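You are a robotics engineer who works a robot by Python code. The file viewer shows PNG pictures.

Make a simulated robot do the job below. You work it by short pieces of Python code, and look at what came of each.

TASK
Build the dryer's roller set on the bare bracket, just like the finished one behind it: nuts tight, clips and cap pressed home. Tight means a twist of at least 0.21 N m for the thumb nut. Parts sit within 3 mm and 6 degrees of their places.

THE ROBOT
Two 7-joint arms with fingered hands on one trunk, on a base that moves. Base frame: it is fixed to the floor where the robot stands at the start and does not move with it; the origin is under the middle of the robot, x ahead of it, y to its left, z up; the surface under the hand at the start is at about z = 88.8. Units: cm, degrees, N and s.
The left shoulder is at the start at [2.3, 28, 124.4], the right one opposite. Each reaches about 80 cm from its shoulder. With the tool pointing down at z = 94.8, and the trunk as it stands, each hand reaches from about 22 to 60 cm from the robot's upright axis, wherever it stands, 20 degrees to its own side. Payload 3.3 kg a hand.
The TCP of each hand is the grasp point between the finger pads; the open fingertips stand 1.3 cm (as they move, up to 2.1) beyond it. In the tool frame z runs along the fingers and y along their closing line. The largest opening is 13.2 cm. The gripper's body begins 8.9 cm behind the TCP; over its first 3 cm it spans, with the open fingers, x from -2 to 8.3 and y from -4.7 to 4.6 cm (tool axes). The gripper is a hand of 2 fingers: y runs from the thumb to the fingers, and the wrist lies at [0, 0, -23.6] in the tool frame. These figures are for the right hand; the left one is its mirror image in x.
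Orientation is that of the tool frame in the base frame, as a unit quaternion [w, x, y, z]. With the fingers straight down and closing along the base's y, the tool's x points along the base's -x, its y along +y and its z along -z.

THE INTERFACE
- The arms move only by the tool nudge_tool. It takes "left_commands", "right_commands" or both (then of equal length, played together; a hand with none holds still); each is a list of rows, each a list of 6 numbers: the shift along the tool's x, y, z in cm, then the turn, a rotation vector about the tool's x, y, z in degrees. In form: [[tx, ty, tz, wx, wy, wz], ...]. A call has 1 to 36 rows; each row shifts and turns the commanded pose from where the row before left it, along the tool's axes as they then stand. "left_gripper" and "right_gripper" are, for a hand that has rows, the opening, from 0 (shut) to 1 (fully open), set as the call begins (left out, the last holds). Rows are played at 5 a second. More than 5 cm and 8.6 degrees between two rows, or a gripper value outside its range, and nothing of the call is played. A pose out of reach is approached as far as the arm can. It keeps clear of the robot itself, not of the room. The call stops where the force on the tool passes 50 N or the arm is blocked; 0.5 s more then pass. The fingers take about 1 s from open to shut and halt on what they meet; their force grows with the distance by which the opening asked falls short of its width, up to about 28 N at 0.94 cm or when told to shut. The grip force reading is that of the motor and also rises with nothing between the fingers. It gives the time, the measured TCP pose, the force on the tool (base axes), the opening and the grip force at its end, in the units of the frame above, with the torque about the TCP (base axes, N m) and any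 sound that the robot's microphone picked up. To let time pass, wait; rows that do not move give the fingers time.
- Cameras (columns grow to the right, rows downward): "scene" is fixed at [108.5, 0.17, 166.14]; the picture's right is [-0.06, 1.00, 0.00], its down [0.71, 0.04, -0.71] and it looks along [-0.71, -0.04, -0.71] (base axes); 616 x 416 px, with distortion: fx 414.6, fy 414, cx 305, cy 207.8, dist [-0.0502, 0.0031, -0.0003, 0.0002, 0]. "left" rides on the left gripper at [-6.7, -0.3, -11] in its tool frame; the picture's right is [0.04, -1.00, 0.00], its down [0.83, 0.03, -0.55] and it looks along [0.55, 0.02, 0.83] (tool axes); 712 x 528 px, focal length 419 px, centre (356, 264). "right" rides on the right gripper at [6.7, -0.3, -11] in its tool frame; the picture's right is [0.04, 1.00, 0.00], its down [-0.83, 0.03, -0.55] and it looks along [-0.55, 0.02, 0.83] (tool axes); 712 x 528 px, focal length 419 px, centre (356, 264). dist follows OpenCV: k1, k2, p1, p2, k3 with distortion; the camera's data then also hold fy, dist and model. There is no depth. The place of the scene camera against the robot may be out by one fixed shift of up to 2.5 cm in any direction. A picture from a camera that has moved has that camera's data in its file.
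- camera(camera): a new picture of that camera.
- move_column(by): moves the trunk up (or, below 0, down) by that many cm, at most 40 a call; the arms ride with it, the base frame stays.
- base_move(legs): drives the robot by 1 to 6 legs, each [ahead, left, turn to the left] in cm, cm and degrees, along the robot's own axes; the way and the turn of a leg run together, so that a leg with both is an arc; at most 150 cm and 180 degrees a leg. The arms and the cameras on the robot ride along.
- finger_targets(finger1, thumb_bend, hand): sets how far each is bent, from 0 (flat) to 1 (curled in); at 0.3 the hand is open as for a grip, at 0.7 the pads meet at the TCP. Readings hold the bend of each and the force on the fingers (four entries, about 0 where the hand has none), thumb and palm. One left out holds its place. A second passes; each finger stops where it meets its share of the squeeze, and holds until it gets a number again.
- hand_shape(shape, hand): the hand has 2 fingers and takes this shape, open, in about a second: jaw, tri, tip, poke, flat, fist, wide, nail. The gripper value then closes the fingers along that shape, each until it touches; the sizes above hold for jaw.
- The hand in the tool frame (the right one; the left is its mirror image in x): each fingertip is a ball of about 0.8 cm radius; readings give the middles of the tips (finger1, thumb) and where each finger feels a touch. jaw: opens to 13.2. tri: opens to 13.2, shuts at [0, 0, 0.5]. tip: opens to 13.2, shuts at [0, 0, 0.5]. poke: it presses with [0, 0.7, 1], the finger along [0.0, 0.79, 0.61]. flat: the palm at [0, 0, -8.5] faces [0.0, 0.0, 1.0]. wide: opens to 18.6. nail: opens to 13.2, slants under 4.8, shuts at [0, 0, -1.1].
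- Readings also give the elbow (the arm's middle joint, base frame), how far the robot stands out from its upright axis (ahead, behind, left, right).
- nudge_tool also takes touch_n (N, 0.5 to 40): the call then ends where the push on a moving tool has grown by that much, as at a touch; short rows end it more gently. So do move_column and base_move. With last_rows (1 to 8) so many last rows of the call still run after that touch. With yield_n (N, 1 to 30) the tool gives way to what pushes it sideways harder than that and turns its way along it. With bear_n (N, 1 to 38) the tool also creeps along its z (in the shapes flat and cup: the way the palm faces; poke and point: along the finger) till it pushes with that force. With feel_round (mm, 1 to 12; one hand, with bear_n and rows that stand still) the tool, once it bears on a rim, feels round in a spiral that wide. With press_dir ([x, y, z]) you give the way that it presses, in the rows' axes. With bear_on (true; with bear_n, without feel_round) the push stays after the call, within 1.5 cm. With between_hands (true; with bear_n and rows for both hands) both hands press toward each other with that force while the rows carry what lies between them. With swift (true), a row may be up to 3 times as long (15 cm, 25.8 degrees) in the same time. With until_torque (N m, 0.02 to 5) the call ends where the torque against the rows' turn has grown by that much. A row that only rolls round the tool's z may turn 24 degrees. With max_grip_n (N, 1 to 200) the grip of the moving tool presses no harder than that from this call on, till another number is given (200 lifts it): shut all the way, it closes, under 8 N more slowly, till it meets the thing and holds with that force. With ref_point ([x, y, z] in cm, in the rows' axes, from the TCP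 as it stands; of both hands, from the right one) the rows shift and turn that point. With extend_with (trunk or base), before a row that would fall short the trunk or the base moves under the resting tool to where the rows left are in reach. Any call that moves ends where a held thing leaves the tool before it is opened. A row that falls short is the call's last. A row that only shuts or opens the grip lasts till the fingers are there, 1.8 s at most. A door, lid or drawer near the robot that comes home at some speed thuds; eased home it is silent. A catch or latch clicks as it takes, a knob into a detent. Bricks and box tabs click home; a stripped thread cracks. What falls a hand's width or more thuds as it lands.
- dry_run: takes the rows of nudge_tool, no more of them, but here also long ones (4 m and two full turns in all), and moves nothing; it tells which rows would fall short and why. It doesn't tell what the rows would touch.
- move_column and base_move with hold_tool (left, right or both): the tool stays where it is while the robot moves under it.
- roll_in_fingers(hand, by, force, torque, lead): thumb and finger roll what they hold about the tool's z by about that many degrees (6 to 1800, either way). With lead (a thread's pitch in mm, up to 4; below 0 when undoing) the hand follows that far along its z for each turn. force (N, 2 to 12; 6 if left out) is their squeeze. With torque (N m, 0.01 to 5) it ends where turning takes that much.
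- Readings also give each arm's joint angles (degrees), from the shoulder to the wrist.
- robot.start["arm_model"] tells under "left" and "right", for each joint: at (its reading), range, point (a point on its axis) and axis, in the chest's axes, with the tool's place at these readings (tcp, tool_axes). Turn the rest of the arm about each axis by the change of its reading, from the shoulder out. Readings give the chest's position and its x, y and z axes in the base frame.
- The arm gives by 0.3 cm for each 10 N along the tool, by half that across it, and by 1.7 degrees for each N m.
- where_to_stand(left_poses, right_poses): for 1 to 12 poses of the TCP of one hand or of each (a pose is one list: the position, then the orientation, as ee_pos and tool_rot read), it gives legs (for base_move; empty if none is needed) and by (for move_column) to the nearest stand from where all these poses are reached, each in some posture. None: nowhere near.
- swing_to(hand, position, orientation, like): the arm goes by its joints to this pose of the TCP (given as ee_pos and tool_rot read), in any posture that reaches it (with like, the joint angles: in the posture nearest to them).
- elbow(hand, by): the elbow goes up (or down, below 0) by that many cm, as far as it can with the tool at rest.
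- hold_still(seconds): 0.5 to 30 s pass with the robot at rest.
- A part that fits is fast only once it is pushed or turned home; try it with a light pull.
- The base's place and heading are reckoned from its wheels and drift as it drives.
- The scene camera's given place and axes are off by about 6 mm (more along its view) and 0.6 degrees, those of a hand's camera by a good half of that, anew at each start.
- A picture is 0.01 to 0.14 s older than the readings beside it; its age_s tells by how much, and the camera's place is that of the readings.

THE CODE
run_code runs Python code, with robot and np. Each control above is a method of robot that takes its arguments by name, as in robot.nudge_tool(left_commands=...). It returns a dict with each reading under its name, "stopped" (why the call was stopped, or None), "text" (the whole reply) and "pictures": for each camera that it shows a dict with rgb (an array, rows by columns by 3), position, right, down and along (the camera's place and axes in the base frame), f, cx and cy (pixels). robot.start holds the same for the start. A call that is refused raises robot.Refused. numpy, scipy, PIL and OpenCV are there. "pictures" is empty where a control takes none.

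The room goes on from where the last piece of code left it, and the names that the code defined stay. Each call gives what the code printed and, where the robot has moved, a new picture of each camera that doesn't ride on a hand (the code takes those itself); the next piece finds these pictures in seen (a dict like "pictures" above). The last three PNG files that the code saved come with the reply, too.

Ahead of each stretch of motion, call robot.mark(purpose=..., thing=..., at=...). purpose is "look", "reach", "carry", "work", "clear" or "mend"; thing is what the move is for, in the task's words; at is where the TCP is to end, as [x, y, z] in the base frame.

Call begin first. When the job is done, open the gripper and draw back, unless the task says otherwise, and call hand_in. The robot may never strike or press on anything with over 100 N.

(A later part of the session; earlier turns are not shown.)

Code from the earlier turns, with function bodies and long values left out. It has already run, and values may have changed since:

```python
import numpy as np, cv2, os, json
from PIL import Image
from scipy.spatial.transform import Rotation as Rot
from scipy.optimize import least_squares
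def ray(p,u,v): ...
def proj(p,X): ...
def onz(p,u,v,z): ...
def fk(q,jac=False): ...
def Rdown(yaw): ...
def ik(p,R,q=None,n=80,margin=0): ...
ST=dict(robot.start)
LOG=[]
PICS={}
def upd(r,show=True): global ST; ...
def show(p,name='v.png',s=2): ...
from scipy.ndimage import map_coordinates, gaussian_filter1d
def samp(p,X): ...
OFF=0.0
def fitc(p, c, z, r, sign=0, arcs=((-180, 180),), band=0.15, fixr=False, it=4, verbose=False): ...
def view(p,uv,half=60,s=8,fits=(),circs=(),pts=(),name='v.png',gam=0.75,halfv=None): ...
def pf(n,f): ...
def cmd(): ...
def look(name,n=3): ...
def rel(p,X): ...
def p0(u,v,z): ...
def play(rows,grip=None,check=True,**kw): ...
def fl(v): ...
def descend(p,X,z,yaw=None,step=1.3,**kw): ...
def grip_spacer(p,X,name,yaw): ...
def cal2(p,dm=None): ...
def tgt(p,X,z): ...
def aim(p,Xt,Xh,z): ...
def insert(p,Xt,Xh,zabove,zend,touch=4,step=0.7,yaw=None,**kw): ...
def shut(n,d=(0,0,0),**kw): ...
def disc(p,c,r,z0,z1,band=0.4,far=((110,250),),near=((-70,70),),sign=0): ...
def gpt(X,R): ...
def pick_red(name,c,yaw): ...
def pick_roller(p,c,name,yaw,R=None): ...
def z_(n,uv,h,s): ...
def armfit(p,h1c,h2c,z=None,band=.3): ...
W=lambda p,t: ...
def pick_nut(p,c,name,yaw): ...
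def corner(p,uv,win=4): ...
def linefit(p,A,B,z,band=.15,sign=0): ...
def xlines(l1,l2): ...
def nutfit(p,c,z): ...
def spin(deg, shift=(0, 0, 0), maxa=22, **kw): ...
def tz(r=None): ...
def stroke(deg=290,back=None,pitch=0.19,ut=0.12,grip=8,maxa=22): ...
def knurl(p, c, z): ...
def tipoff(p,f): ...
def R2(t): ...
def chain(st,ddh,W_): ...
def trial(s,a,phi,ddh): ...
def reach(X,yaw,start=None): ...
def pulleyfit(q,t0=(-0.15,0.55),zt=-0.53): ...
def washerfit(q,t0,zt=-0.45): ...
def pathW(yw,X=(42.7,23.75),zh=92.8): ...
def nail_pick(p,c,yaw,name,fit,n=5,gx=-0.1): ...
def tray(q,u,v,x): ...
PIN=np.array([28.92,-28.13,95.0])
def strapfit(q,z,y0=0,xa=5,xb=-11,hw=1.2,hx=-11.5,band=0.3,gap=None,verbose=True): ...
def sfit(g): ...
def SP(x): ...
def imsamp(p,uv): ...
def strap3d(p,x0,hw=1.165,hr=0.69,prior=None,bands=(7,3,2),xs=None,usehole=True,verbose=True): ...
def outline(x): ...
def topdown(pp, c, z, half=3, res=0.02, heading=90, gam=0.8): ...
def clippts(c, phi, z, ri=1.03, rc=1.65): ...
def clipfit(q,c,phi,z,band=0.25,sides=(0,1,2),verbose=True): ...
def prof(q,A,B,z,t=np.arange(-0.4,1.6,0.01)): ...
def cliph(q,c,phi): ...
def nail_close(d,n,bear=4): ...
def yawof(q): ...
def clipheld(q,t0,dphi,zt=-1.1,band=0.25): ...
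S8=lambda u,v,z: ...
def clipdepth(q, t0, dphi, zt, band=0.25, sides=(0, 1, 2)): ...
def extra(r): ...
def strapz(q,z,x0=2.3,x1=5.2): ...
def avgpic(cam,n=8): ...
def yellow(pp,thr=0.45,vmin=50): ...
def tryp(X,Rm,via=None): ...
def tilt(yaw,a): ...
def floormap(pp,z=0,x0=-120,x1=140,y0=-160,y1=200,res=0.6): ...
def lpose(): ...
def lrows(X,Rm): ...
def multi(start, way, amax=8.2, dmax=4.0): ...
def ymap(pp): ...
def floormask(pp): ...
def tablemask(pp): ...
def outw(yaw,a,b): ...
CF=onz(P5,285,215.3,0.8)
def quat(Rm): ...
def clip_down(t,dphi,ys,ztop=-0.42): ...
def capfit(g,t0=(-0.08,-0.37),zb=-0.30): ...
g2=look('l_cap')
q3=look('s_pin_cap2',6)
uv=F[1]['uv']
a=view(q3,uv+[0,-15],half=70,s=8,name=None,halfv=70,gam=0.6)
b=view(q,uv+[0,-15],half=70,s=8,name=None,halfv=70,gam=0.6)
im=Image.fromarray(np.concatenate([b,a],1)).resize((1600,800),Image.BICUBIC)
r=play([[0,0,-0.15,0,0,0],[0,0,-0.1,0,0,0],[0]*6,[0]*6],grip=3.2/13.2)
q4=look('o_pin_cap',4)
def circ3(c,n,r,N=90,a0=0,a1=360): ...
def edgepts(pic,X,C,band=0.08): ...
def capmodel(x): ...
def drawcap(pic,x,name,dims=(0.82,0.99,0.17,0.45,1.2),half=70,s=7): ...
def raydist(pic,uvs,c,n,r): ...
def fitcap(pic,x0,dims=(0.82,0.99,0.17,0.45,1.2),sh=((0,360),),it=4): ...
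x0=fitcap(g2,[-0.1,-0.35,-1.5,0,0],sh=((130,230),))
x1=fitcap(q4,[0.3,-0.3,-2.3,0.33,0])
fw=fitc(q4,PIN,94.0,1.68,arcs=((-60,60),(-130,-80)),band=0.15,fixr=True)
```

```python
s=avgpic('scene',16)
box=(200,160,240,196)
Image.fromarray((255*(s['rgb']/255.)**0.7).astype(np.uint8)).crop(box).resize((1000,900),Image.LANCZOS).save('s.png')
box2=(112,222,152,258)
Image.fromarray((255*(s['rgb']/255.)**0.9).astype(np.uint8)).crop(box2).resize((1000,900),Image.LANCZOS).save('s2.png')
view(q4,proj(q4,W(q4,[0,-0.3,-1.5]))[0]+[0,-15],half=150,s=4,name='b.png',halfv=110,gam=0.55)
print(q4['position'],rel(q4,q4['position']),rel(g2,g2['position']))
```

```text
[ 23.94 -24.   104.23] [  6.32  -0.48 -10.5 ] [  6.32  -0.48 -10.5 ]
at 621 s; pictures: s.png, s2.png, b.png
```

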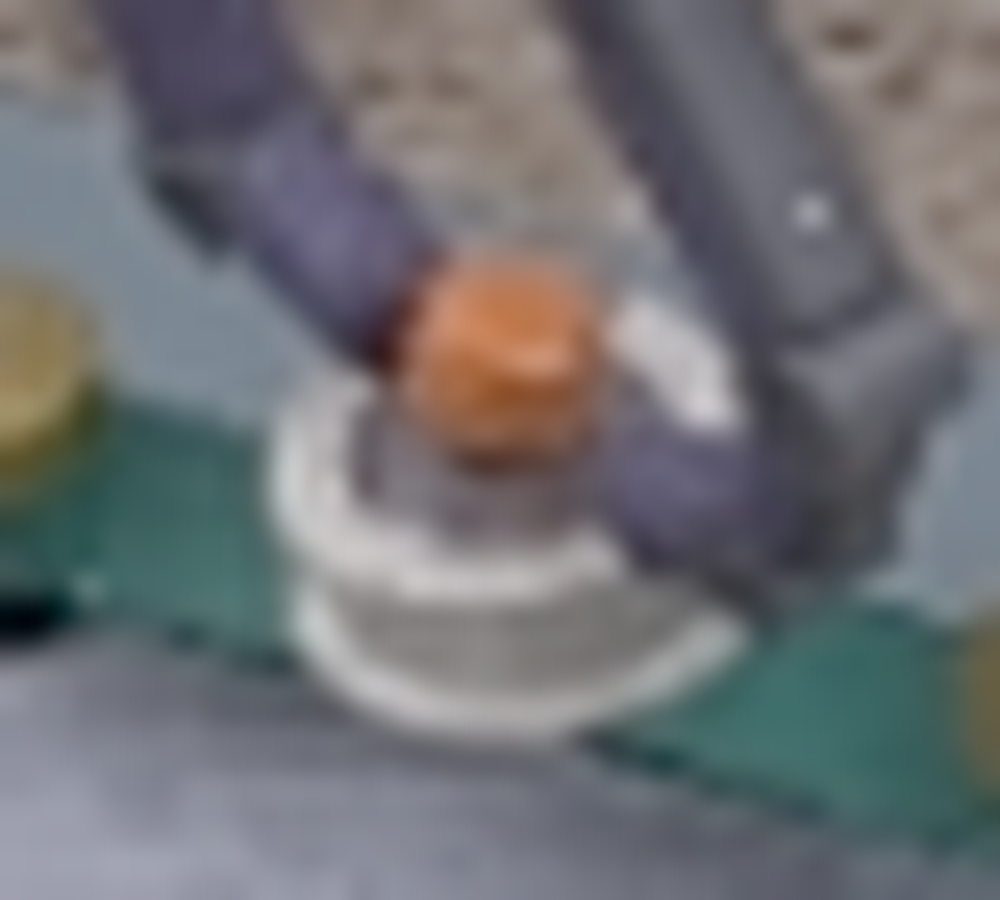

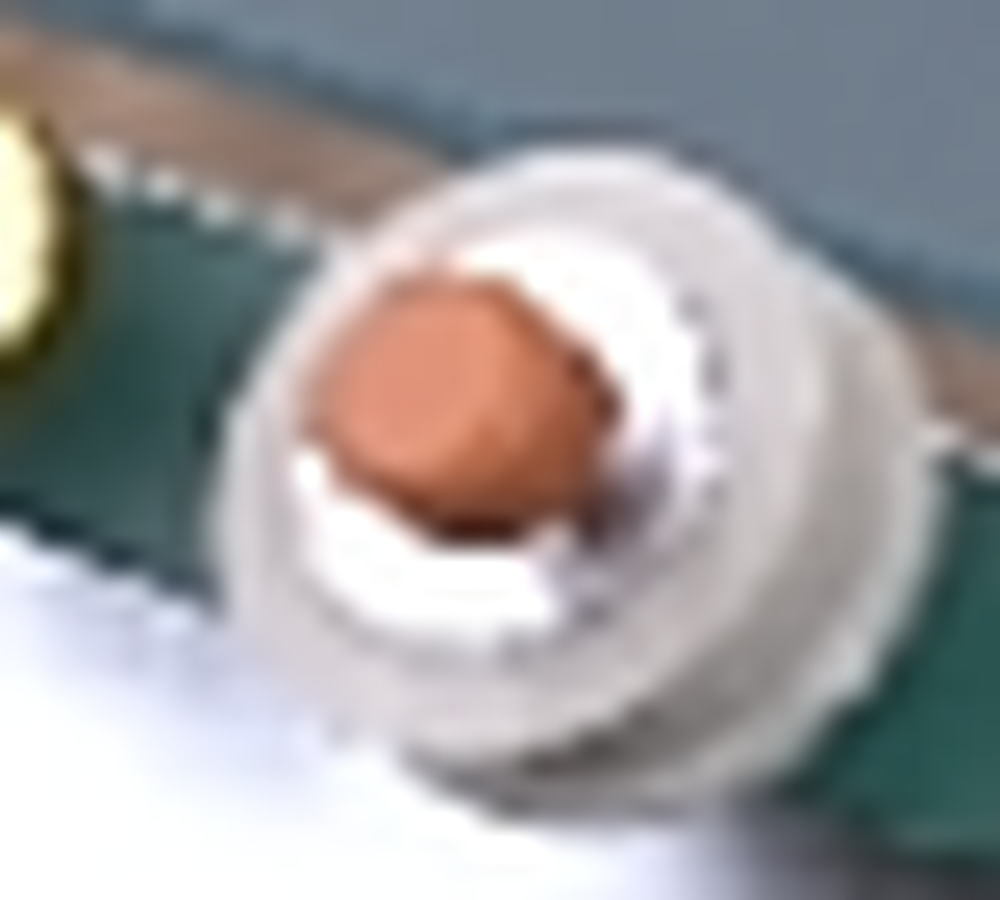

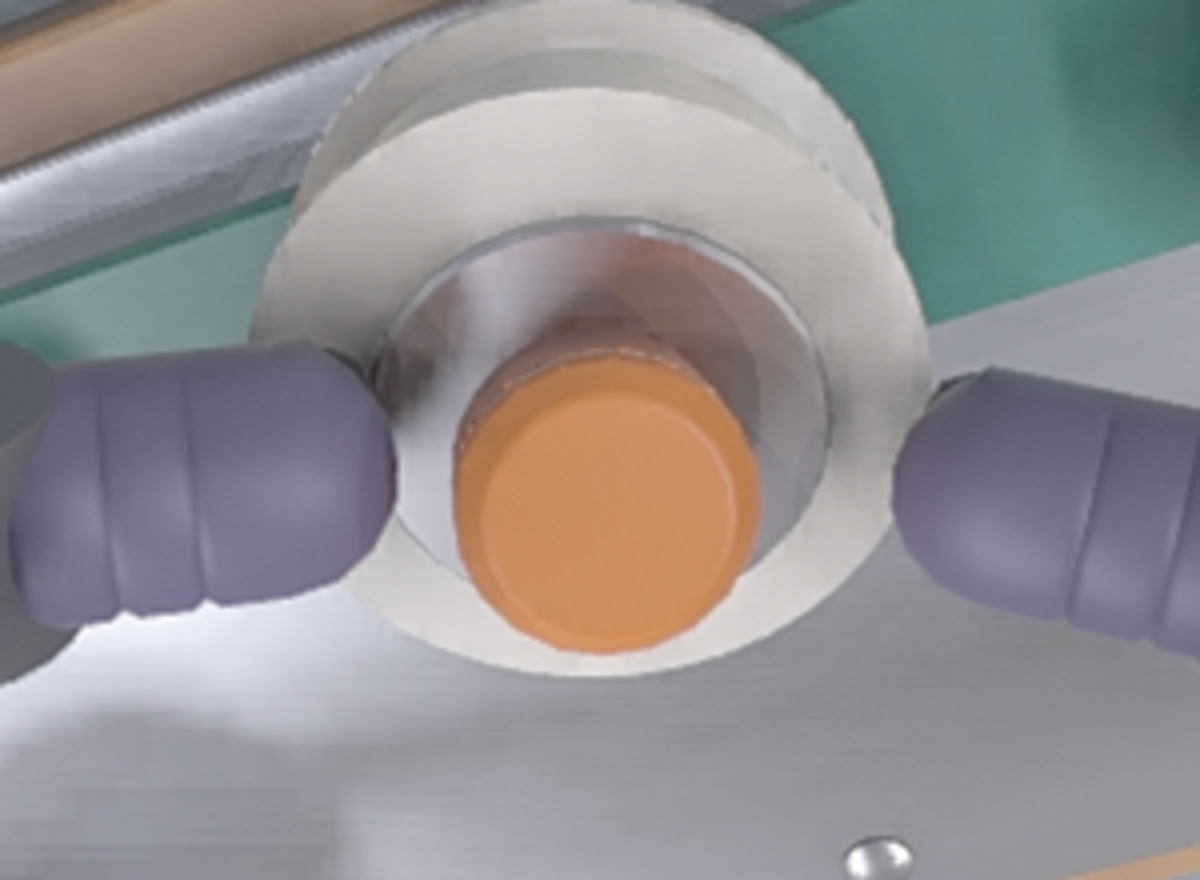

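```python
robot.mark(purpose='work',thing='orange cap',at=fl([29.2,-28.2,95.1]))
r=play([[0,0,-0.5,0,0,0],[0,-0.05,-1.2,0,0,0],[-0.2,-0.1,-0.9,0,0,0],[-0.15,-0.1,-0.3,0,0,0]])
q5=look('u_pin_cap',4)
r=play([[0]*6]*4,grip=0,max_grip_n=5);print(r['right_fingertips'],r['right_finger forces'],r.get('right_touch'))
q6=look('u2_pin_cap',4)
u=proj(q5,np.r_[PIN[:2],95.4])[0]
a=view(q5,u,half=90,s=4,name=None,halfv=100,gam=0.6);b=view(q6,u,half=90,s=4,name=None,halfv=100,gam=0.6);Image.fromarray(np.concatenate([a,b],1)).save('v.png');print(q6['T'],q6['cmd'])
```

```text
t 622.1 p [29.27, -28.16, 96.65] yaw -40.0 tilt 0.2 F [-0.2, -0.4, -0.1] w 3.46 g 0.1 stop: None
t 624.3 p [29.25, -28.14, 96.63] yaw -40.0 tilt 0.2 F [0.5, 0.6, -0.1] w 0.0 g 4.8 stop: None
[[0.01, 0.4, -1.15], [-0.04, -0.84, -1.17]] [0.1, 0.0, 0.1, 0.0, 0.0, 0.0] None
[ 29.18 -28.17  96.52] [ 29.17 -28.15  96.52]
at 624 s; pictures: scene, v.png
```

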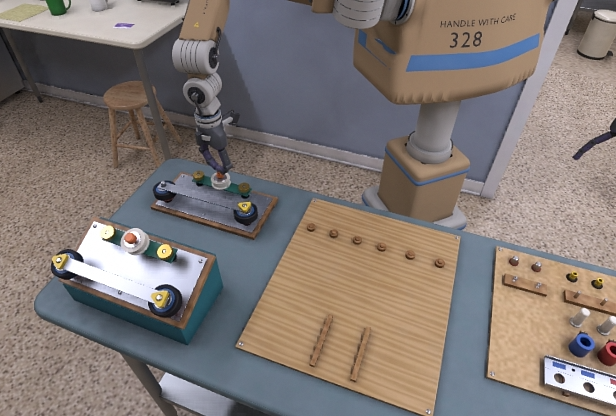

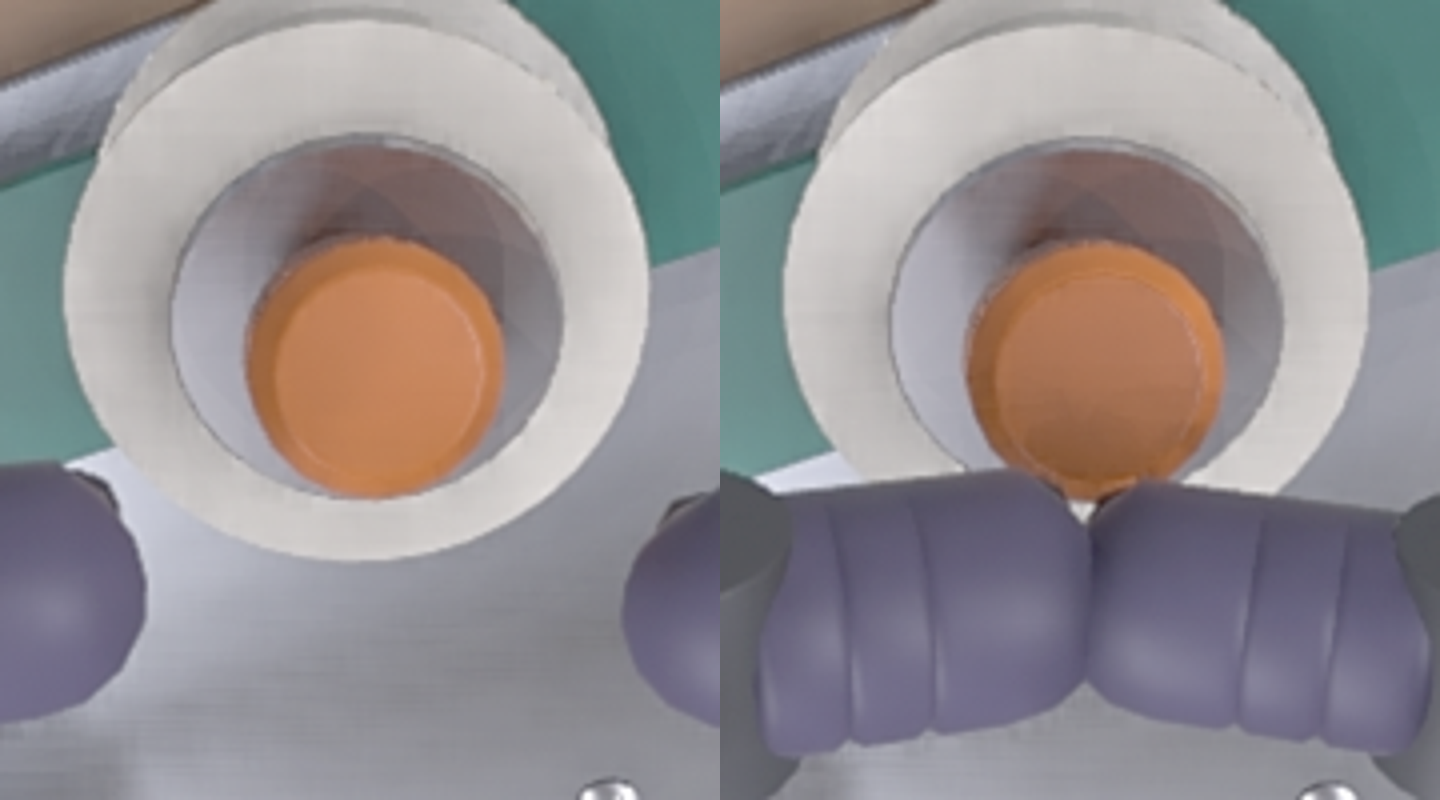

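```python
def orange(pic,u,rad=55):
    im=pic['rgb'].astype(float);m=(im[...,0]>1.6*im[...,2])&(im[...,0]>1.35*im[...,1])&(im[...,0]>110)
    yy,xx=np.mgrid[:m.shape[0],:m.shape[1]];m&=((xx-u[0])**2+(yy-u[1])**2<rad**2)
    m=cv2.morphologyEx(m.astype(np.uint8),cv2.MORPH_OPEN,np.ones((5,5),np.uint8));cs,_=cv2.findContours(m,cv2.RETR_EXTERNAL,cv2.CHAIN_APPROX_NONE);c=max(cs,key=len)
    return cv2.fitEllipse(c)
rays=[]
for pic in (q4,q5):
    e=orange(pic,proj(pic,np.r_[PIN[:2],95.4])[0]);print(e);rays.append(ray(pic,e[0][0]+OFF[0] if np.ndim(OFF) else e[0][0]+OFF,e[0][1]+OFF[1] if np.ndim(OFF) else e[0][1]+OFF))
    o,d=rays[-1];d=d/np.linalg.norm(d);print('by size',o+d*(419*2.08/(max(e[1])+1))/(d@np.array(pic['along'])))
A=sum(np.eye(3)-np.outer(d,d)/(d@d) for o,d in rays);bb=sum((np.eye(3)-np.outer(d,d)/(d@d))@o for o,d in rays);X=np.linalg.solve(A,bb);print(X,rel(q6,X))
f1=fitc(q5,PIN,93.85,2.5,band=0.15);pf('pulley',f1);print(rel(q6,f1['c']))
x1=fitcap(q5,np.r_[rel(q5,X)+[0.05,0,-0.16],0.33,0.05],dims=(0.84,1.04,0.17,0.45,1.2),it=1);drawcap(q5,x1,'b.png',dims=(0.84,1.04,0.17,0.45,1.2))
```

```text
((354.67462158203125, 275.1932067871094), (72.01305389404297, 76.63843536376953), 60.39543914794922)
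by size [ 29.01 -28.01  95.05]
((363.72796630859375, 211.17453002929688), (60.03598403930664, 64.47068786621094), 24.8541202545166)
by size [ 28.91 -27.96  95.05]
[ 28.7  -27.79  95.59] [ 0.61 -0.01  0.93]
pulley [ 28.85 -28.17  93.85] r 2.494 inl 0.98
[ 0.25 -0.19  2.68]
top [0.72 0.   0.56] base [ 28.64 -27.71  96.  ] tilt x 19.8 y 6.5 bottom [ 0.32 -0.13  1.69] med 0.031
at 624 s; pictures: b.png
```

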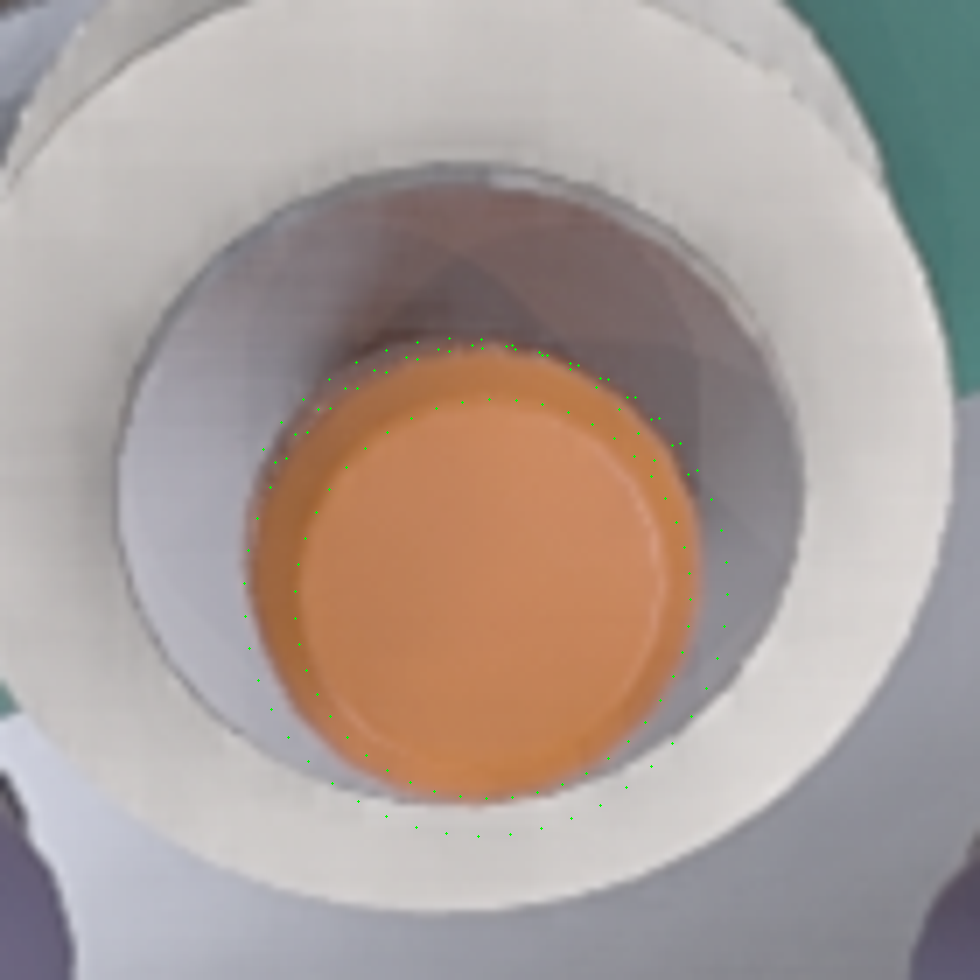

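```python
r=play([[0.08,0.03,0.5,0,0,0]]+[[0,0,0.14,0,0,0]]*11,touch_n=9);extra(r);print(r['right_fingertips'],r['right_finger forces'],r.get('right_touch'))
q7=look('p_pin_cap',4);view(q7,proj(q7,np.r_[PIN[:2],95.2])[0],half=110,s=5,name='v.png',halfv=90,gam=0.6);print(q7['T'],q7['cmd'])
```

```text
t 627.2 p [29.24, -28.13, 95.17] yaw -40.0 tilt 0.3 F [-0.2, 0.7, 3.9] w 0.0 g 5.1 stop: stopped in row 12 (right hand): the force on the tool changed by as much as was asked; the commanded pose now lies on the row's line, as far along as the tool got
['heard: snap', "stopped in row 12 (right hand): the force on the tool changed by as much as was asked; the commanded pose now lies on the row's line, as far along as the tool got"]
[[0.01, 0.4, -1.15], [-0.08, -0.78, -1.11]] [0.0, 0.1, 0.0, 0.1, 0.0, 0.0] None
[ 29.17 -28.04  95.13] [ 29.1  -28.09  95.06]
at 627 s; pictures: scene, v.png
```

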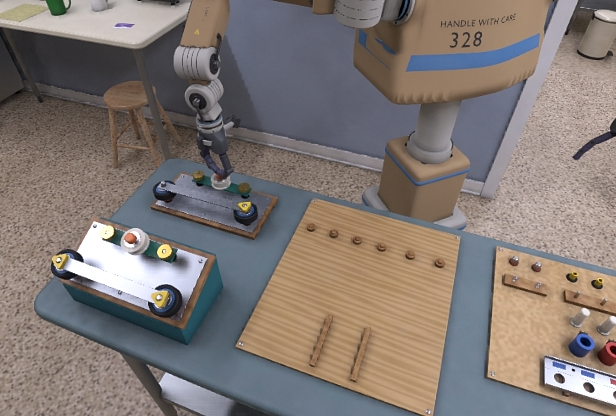

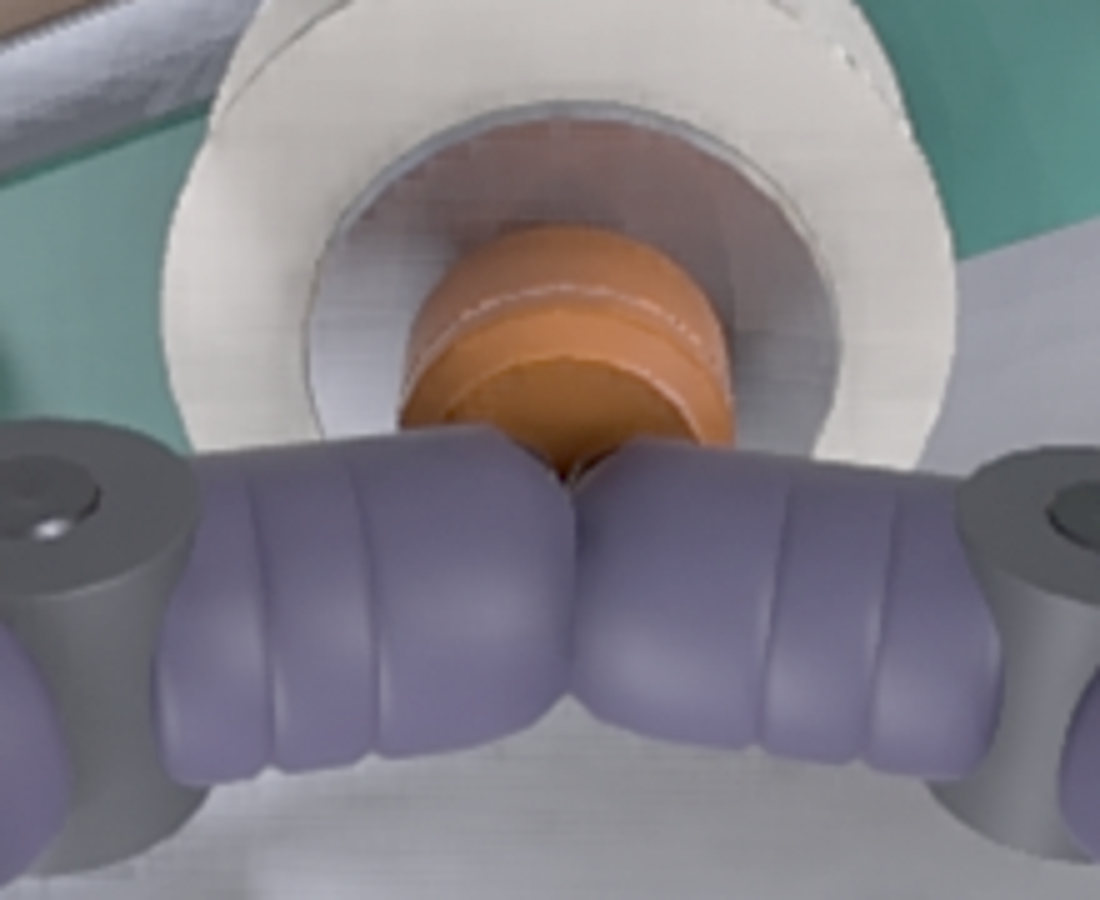

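```python
print(robot.start['chest position'],ST['chest position'],robot.start['trunk travel left (down, up)'])
import pprint;pprint.pprint(robot.start['arm_model']['right'],width=200)
print(CF if 'CF' in globals() else None, ST['stands out'],ST['right_joint angles'])
```

```text
[0.69, -0.0, 124.27] [12.06, 28.66, 138.49] [-52.5, 23.6]
{'at': [137.92, 8.87, -111.0, 84.94, -83.71, 47.0, 69.81],
 'axis': [[0.0, -1.0, -0.0005], [0.7444, 0.0003, -0.6677], [0.6597, -0.1546, 0.7354], [-0.658, 0.3538, 0.6647], [0.6251, -0.2353, 0.7442], [0.3451, 0.9385, 0.0068], [0.0202, -0.0001, -0.9998]],
 'point': [[1.6, -21.47, 0.08], [1.6, -28.08, 0.08], [7.36, -29.43, 6.5], [21.84, -29.97, 21.12], [31.92, -12.71, 21.92], [36.87, -14.5, 17.19], [36.98, -14.5, 11.69]],
 'range': [[-66.0, 170.0], [-23.0, 147.0], [-147.0, 147.0], [2.0, 144.0], [-84.0, 84.0], [-115.0, 115.0], [-172.0, 172.0]],
 'slides': [False, False, False, False, False, False, False],
 'tcp': [37.35, -14.5, -6.44],
 'tool_axes': [[-0.9998, 0.0, -0.0202], [0.0, 1.0, -0.0001], [0.0202, -0.0001, -0.9998]]}
[ 32.79 -80.39   0.8 ] [37.5, 29.7, 61.5, 64.3] [78.6, 137.5, -129.7, 105.0, -42.1, -2.9, 28.3]
at 627 s; pictures: none, as the robot has not moved
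```

```python
c,R=cmd();bx,by,bh=ST['robot x, y, heading']
def Rz(a): return Rot.from_euler('z',a,degrees=True).as_matrix()
CH=np.array(ST['chest position'])
def fromchest(v): return CH+Rz(bh)@np.array(v,float)
for ry in (-5,-35,-65,25):
    way=[(c+[0,0,4],R),(fromchest([6,-50,-34]),Rdown(bh+(ry-65)/2)),(fromchest([20,-42,-36]),Rdown(bh+ry)),(fromchest([18,-40,-55]),Rdown(bh+ry)),(fromchest([16,-38,-72]),Rdown(bh+ry))]
    rows=multi((c,R),way);t=robot.dry_run(right_commands=rows[:36]);print(ry,len(rows),t['text'][:500])
    q=np.array(ST['right_joint angles'],float)
    for pos,Rr in way:
        q,e=ik(Rz(bh).T@(pos-CH),Rz(bh).T@Rr,q,margin=3);print('   ',np.round(q),round(e,2),np.round(fk(q,True)[3][3]))
```

```text
-5 21 every row is in reach
right fingertips at the last pose, as now bent (base frame): [[42.6, 1.4, 67.6], [43.0, 0.2, 67.7]]
    [  72.  141. -121.  110.  -45.   -0.   31.] 0.0 [-19. -48.   5.]
    [ 60. 124. -92. 140. -60.  -9.  48.] 0.01 [-11. -54.   7.]
    [ 67.  84. -82. 136. -81. -12.  56.] 0.01 [  7. -57.  -2.]
    [ 41.  67. -99. 107. -40. -30.  32.] 0.0 [ 11. -54. -11.]
    [  25.   38. -103.   58.  -17.  -16.   21.] 0.01 [ 11. -44. -23.]
-35 21 every row is in reach
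right fingertips at the last pose, as now bent (base frame): [[42.8, 1.4, 67.6], [42.6, 0.3, 67.7]]
    [  72.  141. -121.  110.  -45.   -0.   31.] 0.0 [-19. -48.   5.]
    [ 62. 124. -93. 140. -61.  -9.  63.] 0.01 [-11. -54.   7.]
    [ 67.  84. -82. 136. -81. -12.  86.] 0.01 [  7. -57.  -2.]
    [ 42.  67. -99. 107. -40. -30.  62.] 0.0 [ 11. -54. -11.]
    [  25.   38. -103.   58.  -17.  -16.   51.] 0.01 [ 12. -44. -23.]
-65 21 every row is in reach
right fingertips at the last pose, as now bent (base frame): [[43.0, 1.3, 67.6], [42.2, 0.4, 67.7]]
    [  72.  141. -121.  110.  -45.   -0.   31.] 0.0 [-19. -48.   5.]
    [ 63. 124. -93. 140. -62.  -9.  78.] 0.0 [-11. -54.   6.]
    [ 67.  84. -82. 136. -81. -12. 116.] 0.01 [  7. -57.  -2.]
    [ 42.  67. -99. 107. -40. -30.  92.] 0.0 [ 11. -54. -11.]
    [  25.   38. -103.   58.  -17.  -16.   81.] 0.01 [ 12. -44. -23.]
25 24 every row is in reach
right fingertips at the last pose, as now bent (base frame): [[42.4, 1.3, 67.6], [43.3, 0.5, 67.7]]
    [  72.  141. -121.  110.  -45.   -0.   31.] 0.0 [-19. -48.   5.]
    [ 59. 124. -92. 140. -59.  -9.  33.] 0.0 [-11. -54.   7.]
    [ 67.  84. -82. 136. -81. -12.  26.] 0.02 [  7. -57.  -2.]
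    [ 41.  67. -98. 107. -40. -30.   2.] 0.0 [ 11. -54. -11.]
    [  25.   38. -103.   58.  -17.  -16.   -9.] 0.01 [ 11. -44. -23.]
at 627 s; pictures: scene
```

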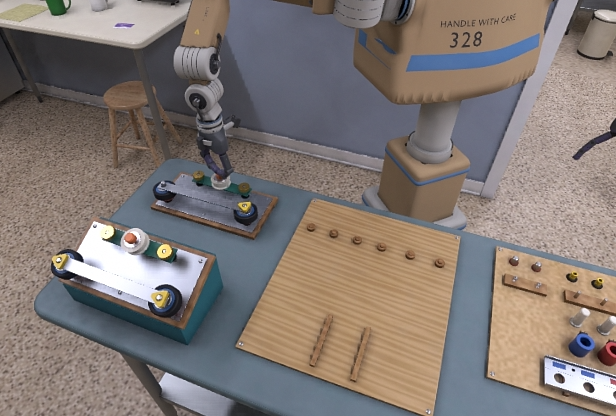

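```python
s=avgpic('scene',4)
for uv in [(215,143),(290,160),(370,178),(485,197),(208,143),(115,167),(175,150)]: print(uv,np.round(onz(s,uv[0],uv[1],0),1))
for uv in [(168,159),(178,159),(240,175),(320,196),(470,232),(160,163),(100,225),(40,295)]: print('table',uv,np.round(onz(s,uv[0],uv[1],88),1))
for uv in [(142,48),(205,8),(0,27)]: print('table2',uv,np.round(onz(s,uv[0],uv[1],75),1))
for uv in [(362,200),(365,190),(467,225),(455,207)]: print('base',uv,np.round(onz(s,uv[0],uv[1],25),1))
Image.fromarray(s['rgb']).crop((150,0,616,260)).resize((1398,780),Image.BICUBIC).save('v.png')
```

```text
(215, 143) [-115.6  -73.8    0. ]
(290, 160) [-100.1  -21.7    0. ]
(370, 178) [-85.5  28.6   0. ]
(485, 197) [-72.5  95.5   0. ]
(208, 143) [-115.4  -78.6    0. ]
(115, 167) [ -87.  -132.5    0. ]
(175, 150) [-106.5  -98.8    0. ]
table (168, 159) [ 11.9 -47.3  88. ]
table (178, 159) [ 11.8 -44.2  88. ]
table (240, 175) [ 18.2 -24.   88. ]
table (320, 196) [25.7 -0.6 88. ]
table (470, 232) [36.7 37.9 88. ]
table (160, 163) [ 14.  -49.1  88. ]
table (100, 225) [ 39.9 -57.1  88. ]
table (40, 295) [ 61.7 -62.2  88. ]
table2 (142, 48) [-94.8 -96.5  75. ]
table2 (205, 8) [-153.5  -77.1   75. ]
table2 (0, 27) [-123.  -194.1   75. ]
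base (362, 200) [-39.5  19.5  25. ]
base (365, 190) [-46.8  21.3  25. ]
base (467, 225) [-25.5  67.9  25. ]
base (455, 207) [-37.2  64.6  25. ]
at 627 s; pictures: v.png
```

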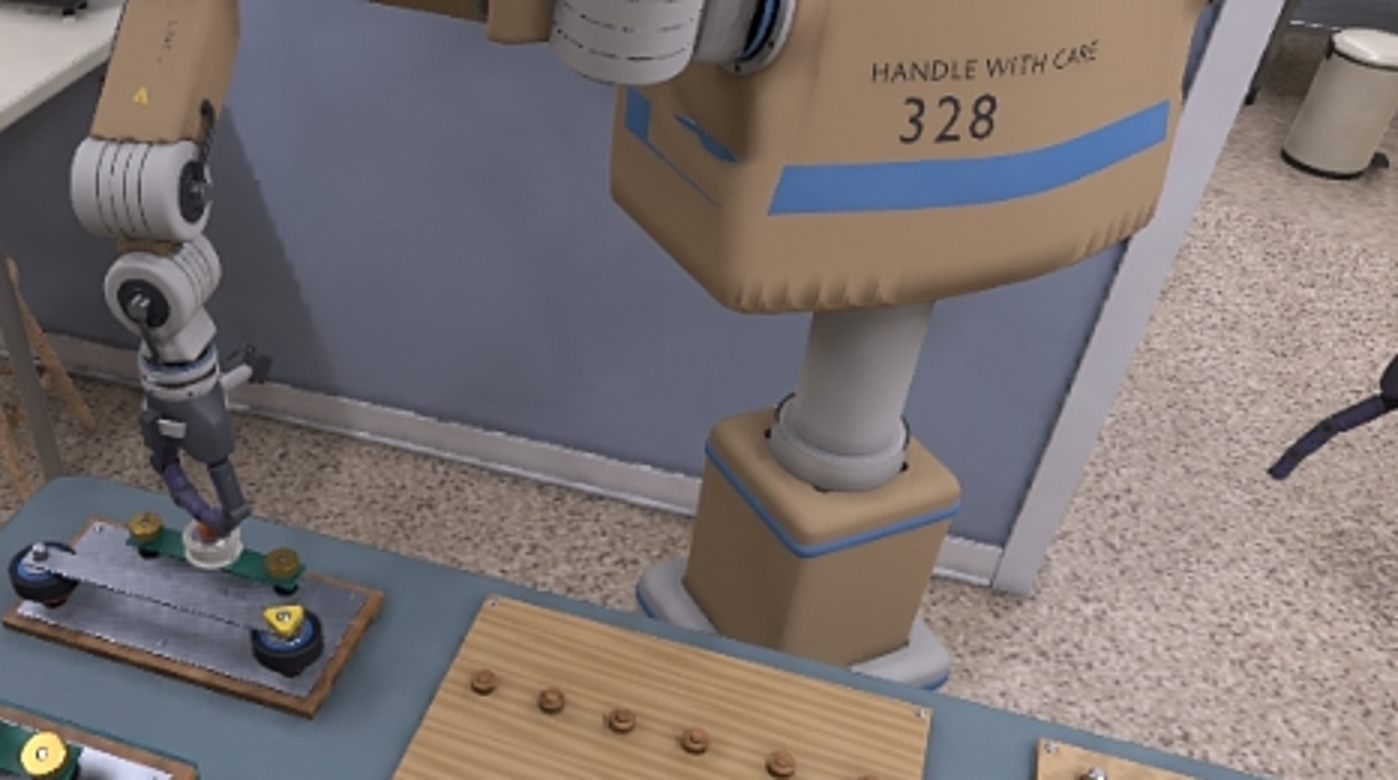

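```python
show(PICS['search0'],'a.png',1.4);show(PICS['search1'],'b.png',1.4)
for k in ('search0','search1'): print(PICS[k]['position'],proj(PICS[k],CF))
print(robot.start['stands out'])
print([ (l.get('robot x, y, heading'),l.get('stands out')) for l in LOG[:12]])
```

```text
[ 32.38 -35.15 109.08] [[314.57 178.54]]
[ 28.   -13.12 121.09] [[398.18 230.34]]
[43.1, 28.0, 45.2, 36.5]
[([-0.24, -0.02, -0.1], [40.7, 28.0, 45.1, 47.7]), ([-0.24, -0.02, -0.1], [40.8, 28.0, 45.0, 48.4]), ([11.02, 27.48, 10.2], [40.6, 30.3, 44.8, 48.6]), ([11.0, 27.43, 10.2], [43.3, 30.3, 45.0, 50.9]), ([11.24, 27.19, 10.1], [43.4, 30.3, 45.0, 50.2]), ([11.24, 27.2, 10.1], [43.3, 30.3, 45.1, 50.2]), ([11.24, 27.19, 10.1], [43.6, 30.3, 45.0, 50.0]), ([11.24, 27.2, 10.1], [43.5, 30.3, 45.0, 50.0]), ([11.24, 27.2, 10.1], [44.0, 30.3, 45.0, 49.4]), ([11.24, 27.19, 10.1], [44.0, 30.3, 45.0, 49.4]), ([11.24, 27.19, 10.1], [37.3, 30.4, 44.9, 62.5]), ([11.24, 27.2, 10.1], [37.4, 30.4, 44.9, 63.1])]
at 627 s; pictures: a.png, b.png
```

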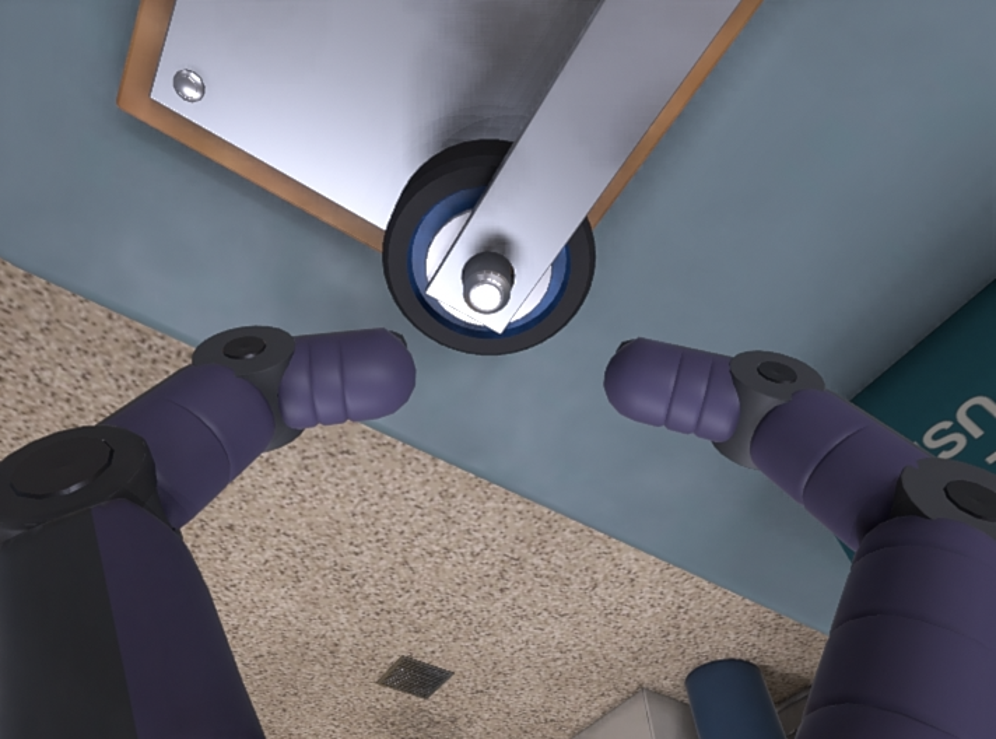

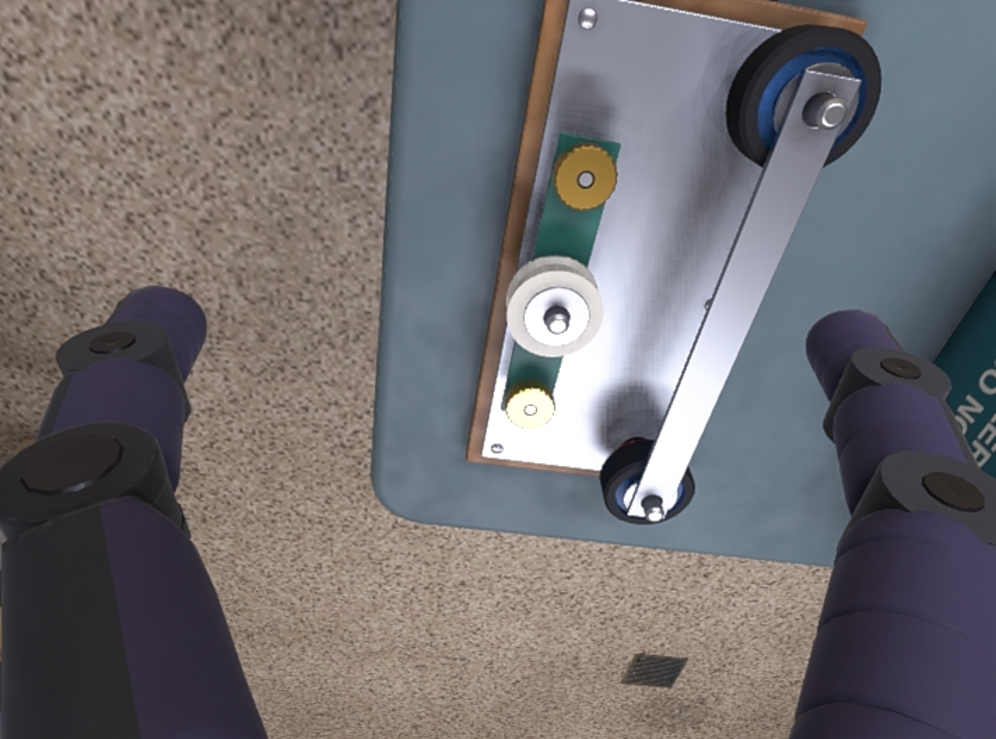

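```python
robot.mark(purpose='clear',thing='orange cap',at=fl(c+[0,0,4]))
r=play([[0,0,-0.8,0,0,0],[0,0,-1.6,0,0,0],[0,0,-1.6,0,0,0]],grip=3.8/13.2)
q8=look('done_cap',4);view(q8,proj(q8,np.r_[PIN[:2],95.2])[0],half=110,s=5,name='v.png',halfv=90,gam=0.7)
robot.mark(purpose='mend',thing='yellow clip on the floor',at=fl(fromchest([19,-41,-35])))
c,R=cmd()
way=[(c+[1,2,3],R),(fromchest([6,-50,-34.5]),R),(fromchest([19,-41,-35]),R)]
r=play(multi((c,R),way));print(r['right_joint angles'],r['right_elbow'],r['stands out'],r['chest position'])
```

```text
t 628.3 p [29.3, -28.21, 99.12] yaw -40.0 tilt 0.3 F [0.3, -0.1, 0.0] w 3.39 g 0.0 stop: None
t 631.1 p [46.93, -0.43, 103.57] yaw -40.0 tilt 0.3 F [0.0, -0.2, 0.4] w 3.76 g 0.3 stop: None
[53.8, 84.0, -66.8, 140.7, -84.7, -12.2, 120.6] [42.51, -19.55, 136.7] [37.6, 29.7, 61.5, 63.2] [12.04, 28.74, 139.09]
at 631 s; pictures: scene, v.png
```

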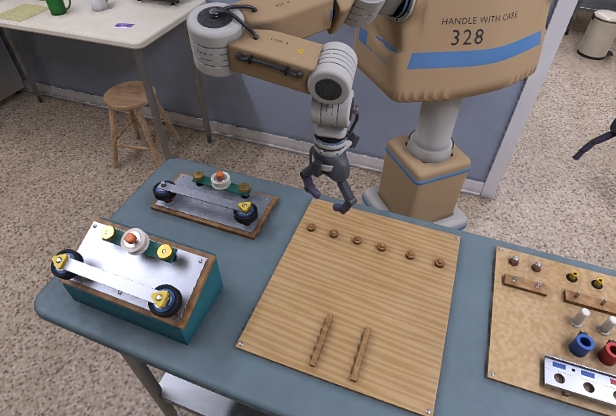

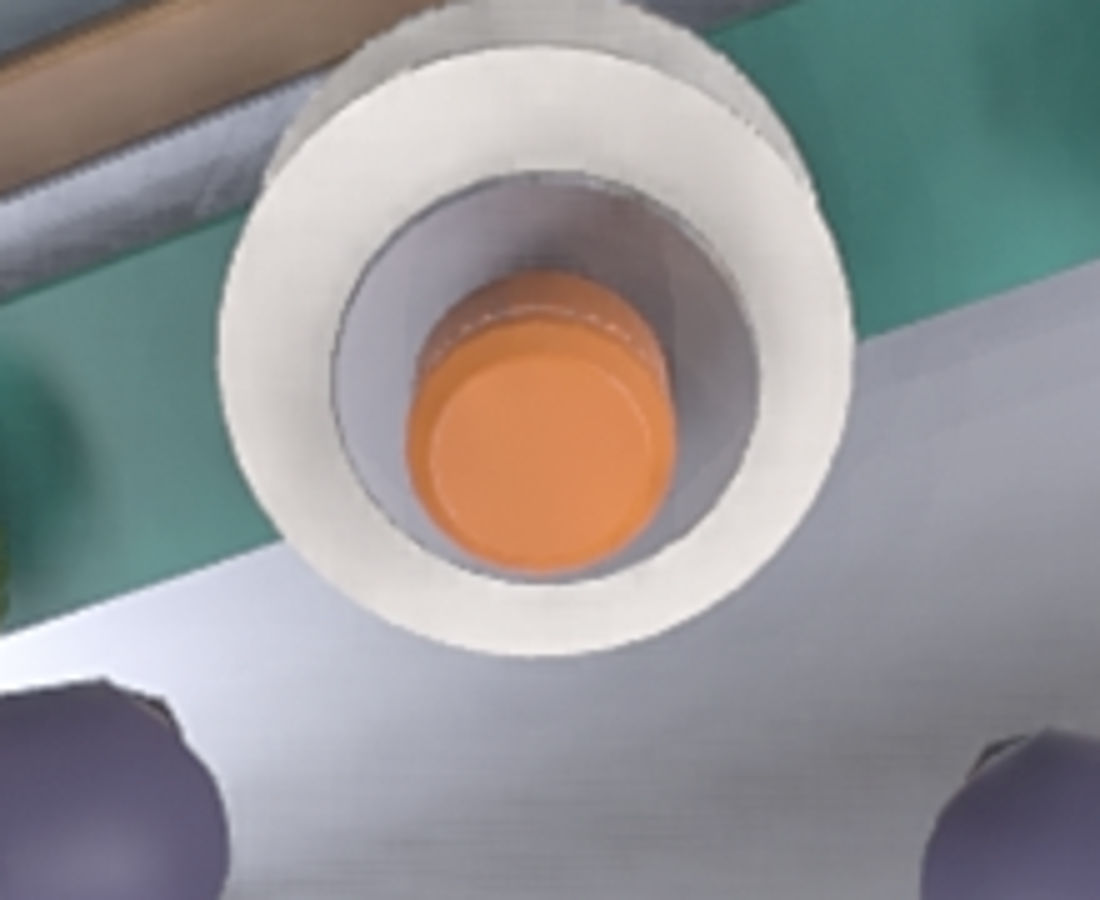

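```python
def leg(a,b):
    th=np.radians(b[2]-a[2]);D=Rz(a[2])[:2,:2].T@(np.array(b[:2])-np.array(a[:2]))
    V=np.eye(2) if abs(th)<1e-6 else np.array([[np.sin(th),-(1-np.cos(th))],[1-np.cos(th),np.sin(th)]])/th
    return [float(v) for v in np.r_[np.linalg.solve(V,D),b[2]-a[2]]]
B0=ST['robot x, y, heading'];B1=[-18,-38,45];B2=[-7.5,-71.7,55]
legs=[leg(B0,B1),leg(B1,B2)];print(legs)
robot.mark(purpose='mend',thing='yellow clip on the floor',at=fl([37,-79.7,103.5]))
r=upd(robot.base_move(legs=legs));extra(r);print(r['robot x, y, heading'],r['stands out'],r['chest position'],r['left_ee_pos'],r['left_elbow'],r['right_elbow'])
p=look('floor0',4);show(p,'a.png',1.5);print(yellow(p),proj(p,CF))
pl=avgpic('left',3);show(pl,'b.png',1.3)
```

```text
[[-63.02027946762942, -37.444568713889325, 19.8], [-19.090649208010426, -29.743145895374916, 10.0]]
t 637.6 p [38.04, -79.77, 103.56] yaw -10.3 tilt 0.3 F [0.7, -0.4, -0.1] w 3.76 g 0.0 stop: None
[]
[-6.87, -72.02, 54.7] [37.7, 31.2, 61.5, 63.1] [-6.36, -71.77, 139.06] [-17.62, -28.39, 98.13] [-42.57, -28.59, 137.09] [43.98, -98.84, 136.57]
[([347, 0], 1)] [[353.02  -8.33]]
at 638 s; pictures: scene, a.png, b.png
```

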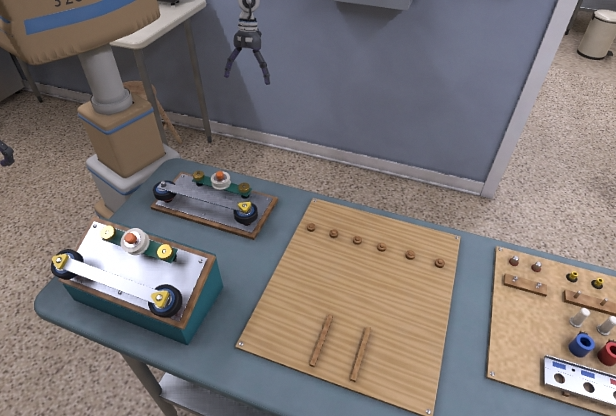

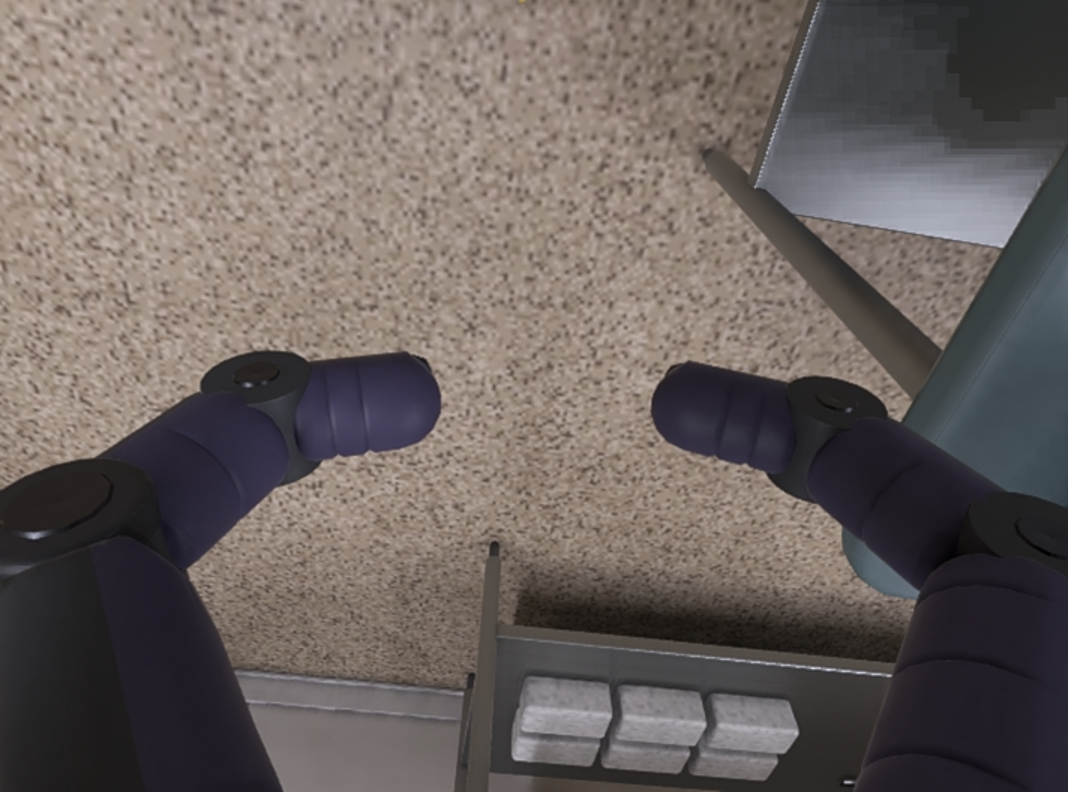

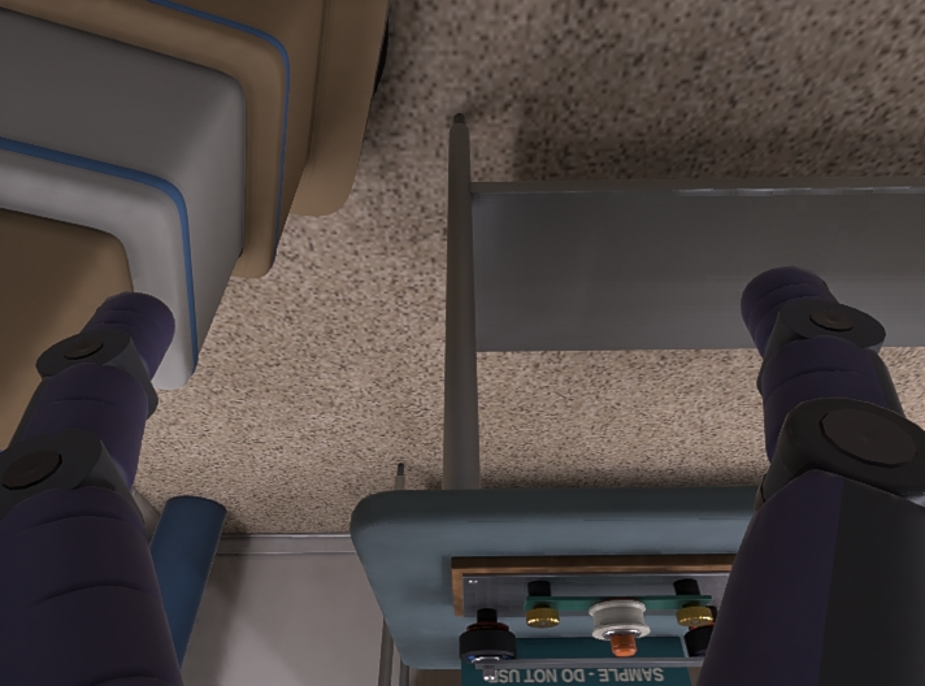

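```python
s2=avgpic('scene',4)
for z in (100,105,110,115):
    out=[]
    for uv in [(397,103),(465,97),(533,75),(354,65)]:
        X=onz(s,uv[0],uv[1],z);out.append(np.round(Rz(25.1)[:2,:2].T@(X[:2]-[11.88,28.53]),1))
    print(z,out)
    out=[]
    for uv in [(30,63),(100,45),(158,15)]:
        X=onz(s2,uv[0],uv[1],z);out.append(np.round(Rz(54.7)[:2,:2].T@(X[:2]-[-6.87,-72.02]),1))
    print('   ',out)
X=onz(pl,350/1.3,515/1.3,87);print('corner',X,Rz(54.7)[:2,:2].T@(X[:2]-[-6.87,-72.02]))
X=onz(pl,385/1.3,492/1.3,86.5);print('corner',X,Rz(54.7)[:2,:2].T@(X[:2]-[-6.87,-72.02]))
print('clip',onz(p,347,-2,0.8))
```

```text
100 [array([-17.5,   0.6]), array([-13. ,  22.5]), array([-16.8,  54.2]), array([-45. ,  -0.3])]
    [array([-40.2,  -5.1]), array([-32.7,  19.2]), array([-40.2,  52.1])]
105 [array([-10.5,  -4.5]), array([-6.3, 15.7]), array([-9.9, 45. ]), array([-35.9,  -5.3])]
    [array([-27.6,  -8.6]), array([-20.7,  13.8]), array([-27.7,  44.2])]
110 [array([-3.5, -9.6]), array([0.4, 9. ]), array([-2.9, 35.9]), array([-26.8, -10.3])]
    [array([-15.1, -12.2]), array([-8.8,  8.3]), array([-15.1,  36.3])]
115 [array([  3.5, -14.7]), array([7.1, 2.3]), array([ 4.1, 26.8]), array([-17.7, -15.3])]
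    [array([ -2.6, -15.8]), array([3.2, 2.9]), array([-2.6, 28.4])]
corner [ 13.3  -48.54  87.  ] [30.81 -2.89]
corner [ 11.22 -44.4   86.5 ] [32.99  1.2 ]
clip [ 33.8  -81.93   0.8 ]
at 638 s; pictures: none, as the robot has not moved
```

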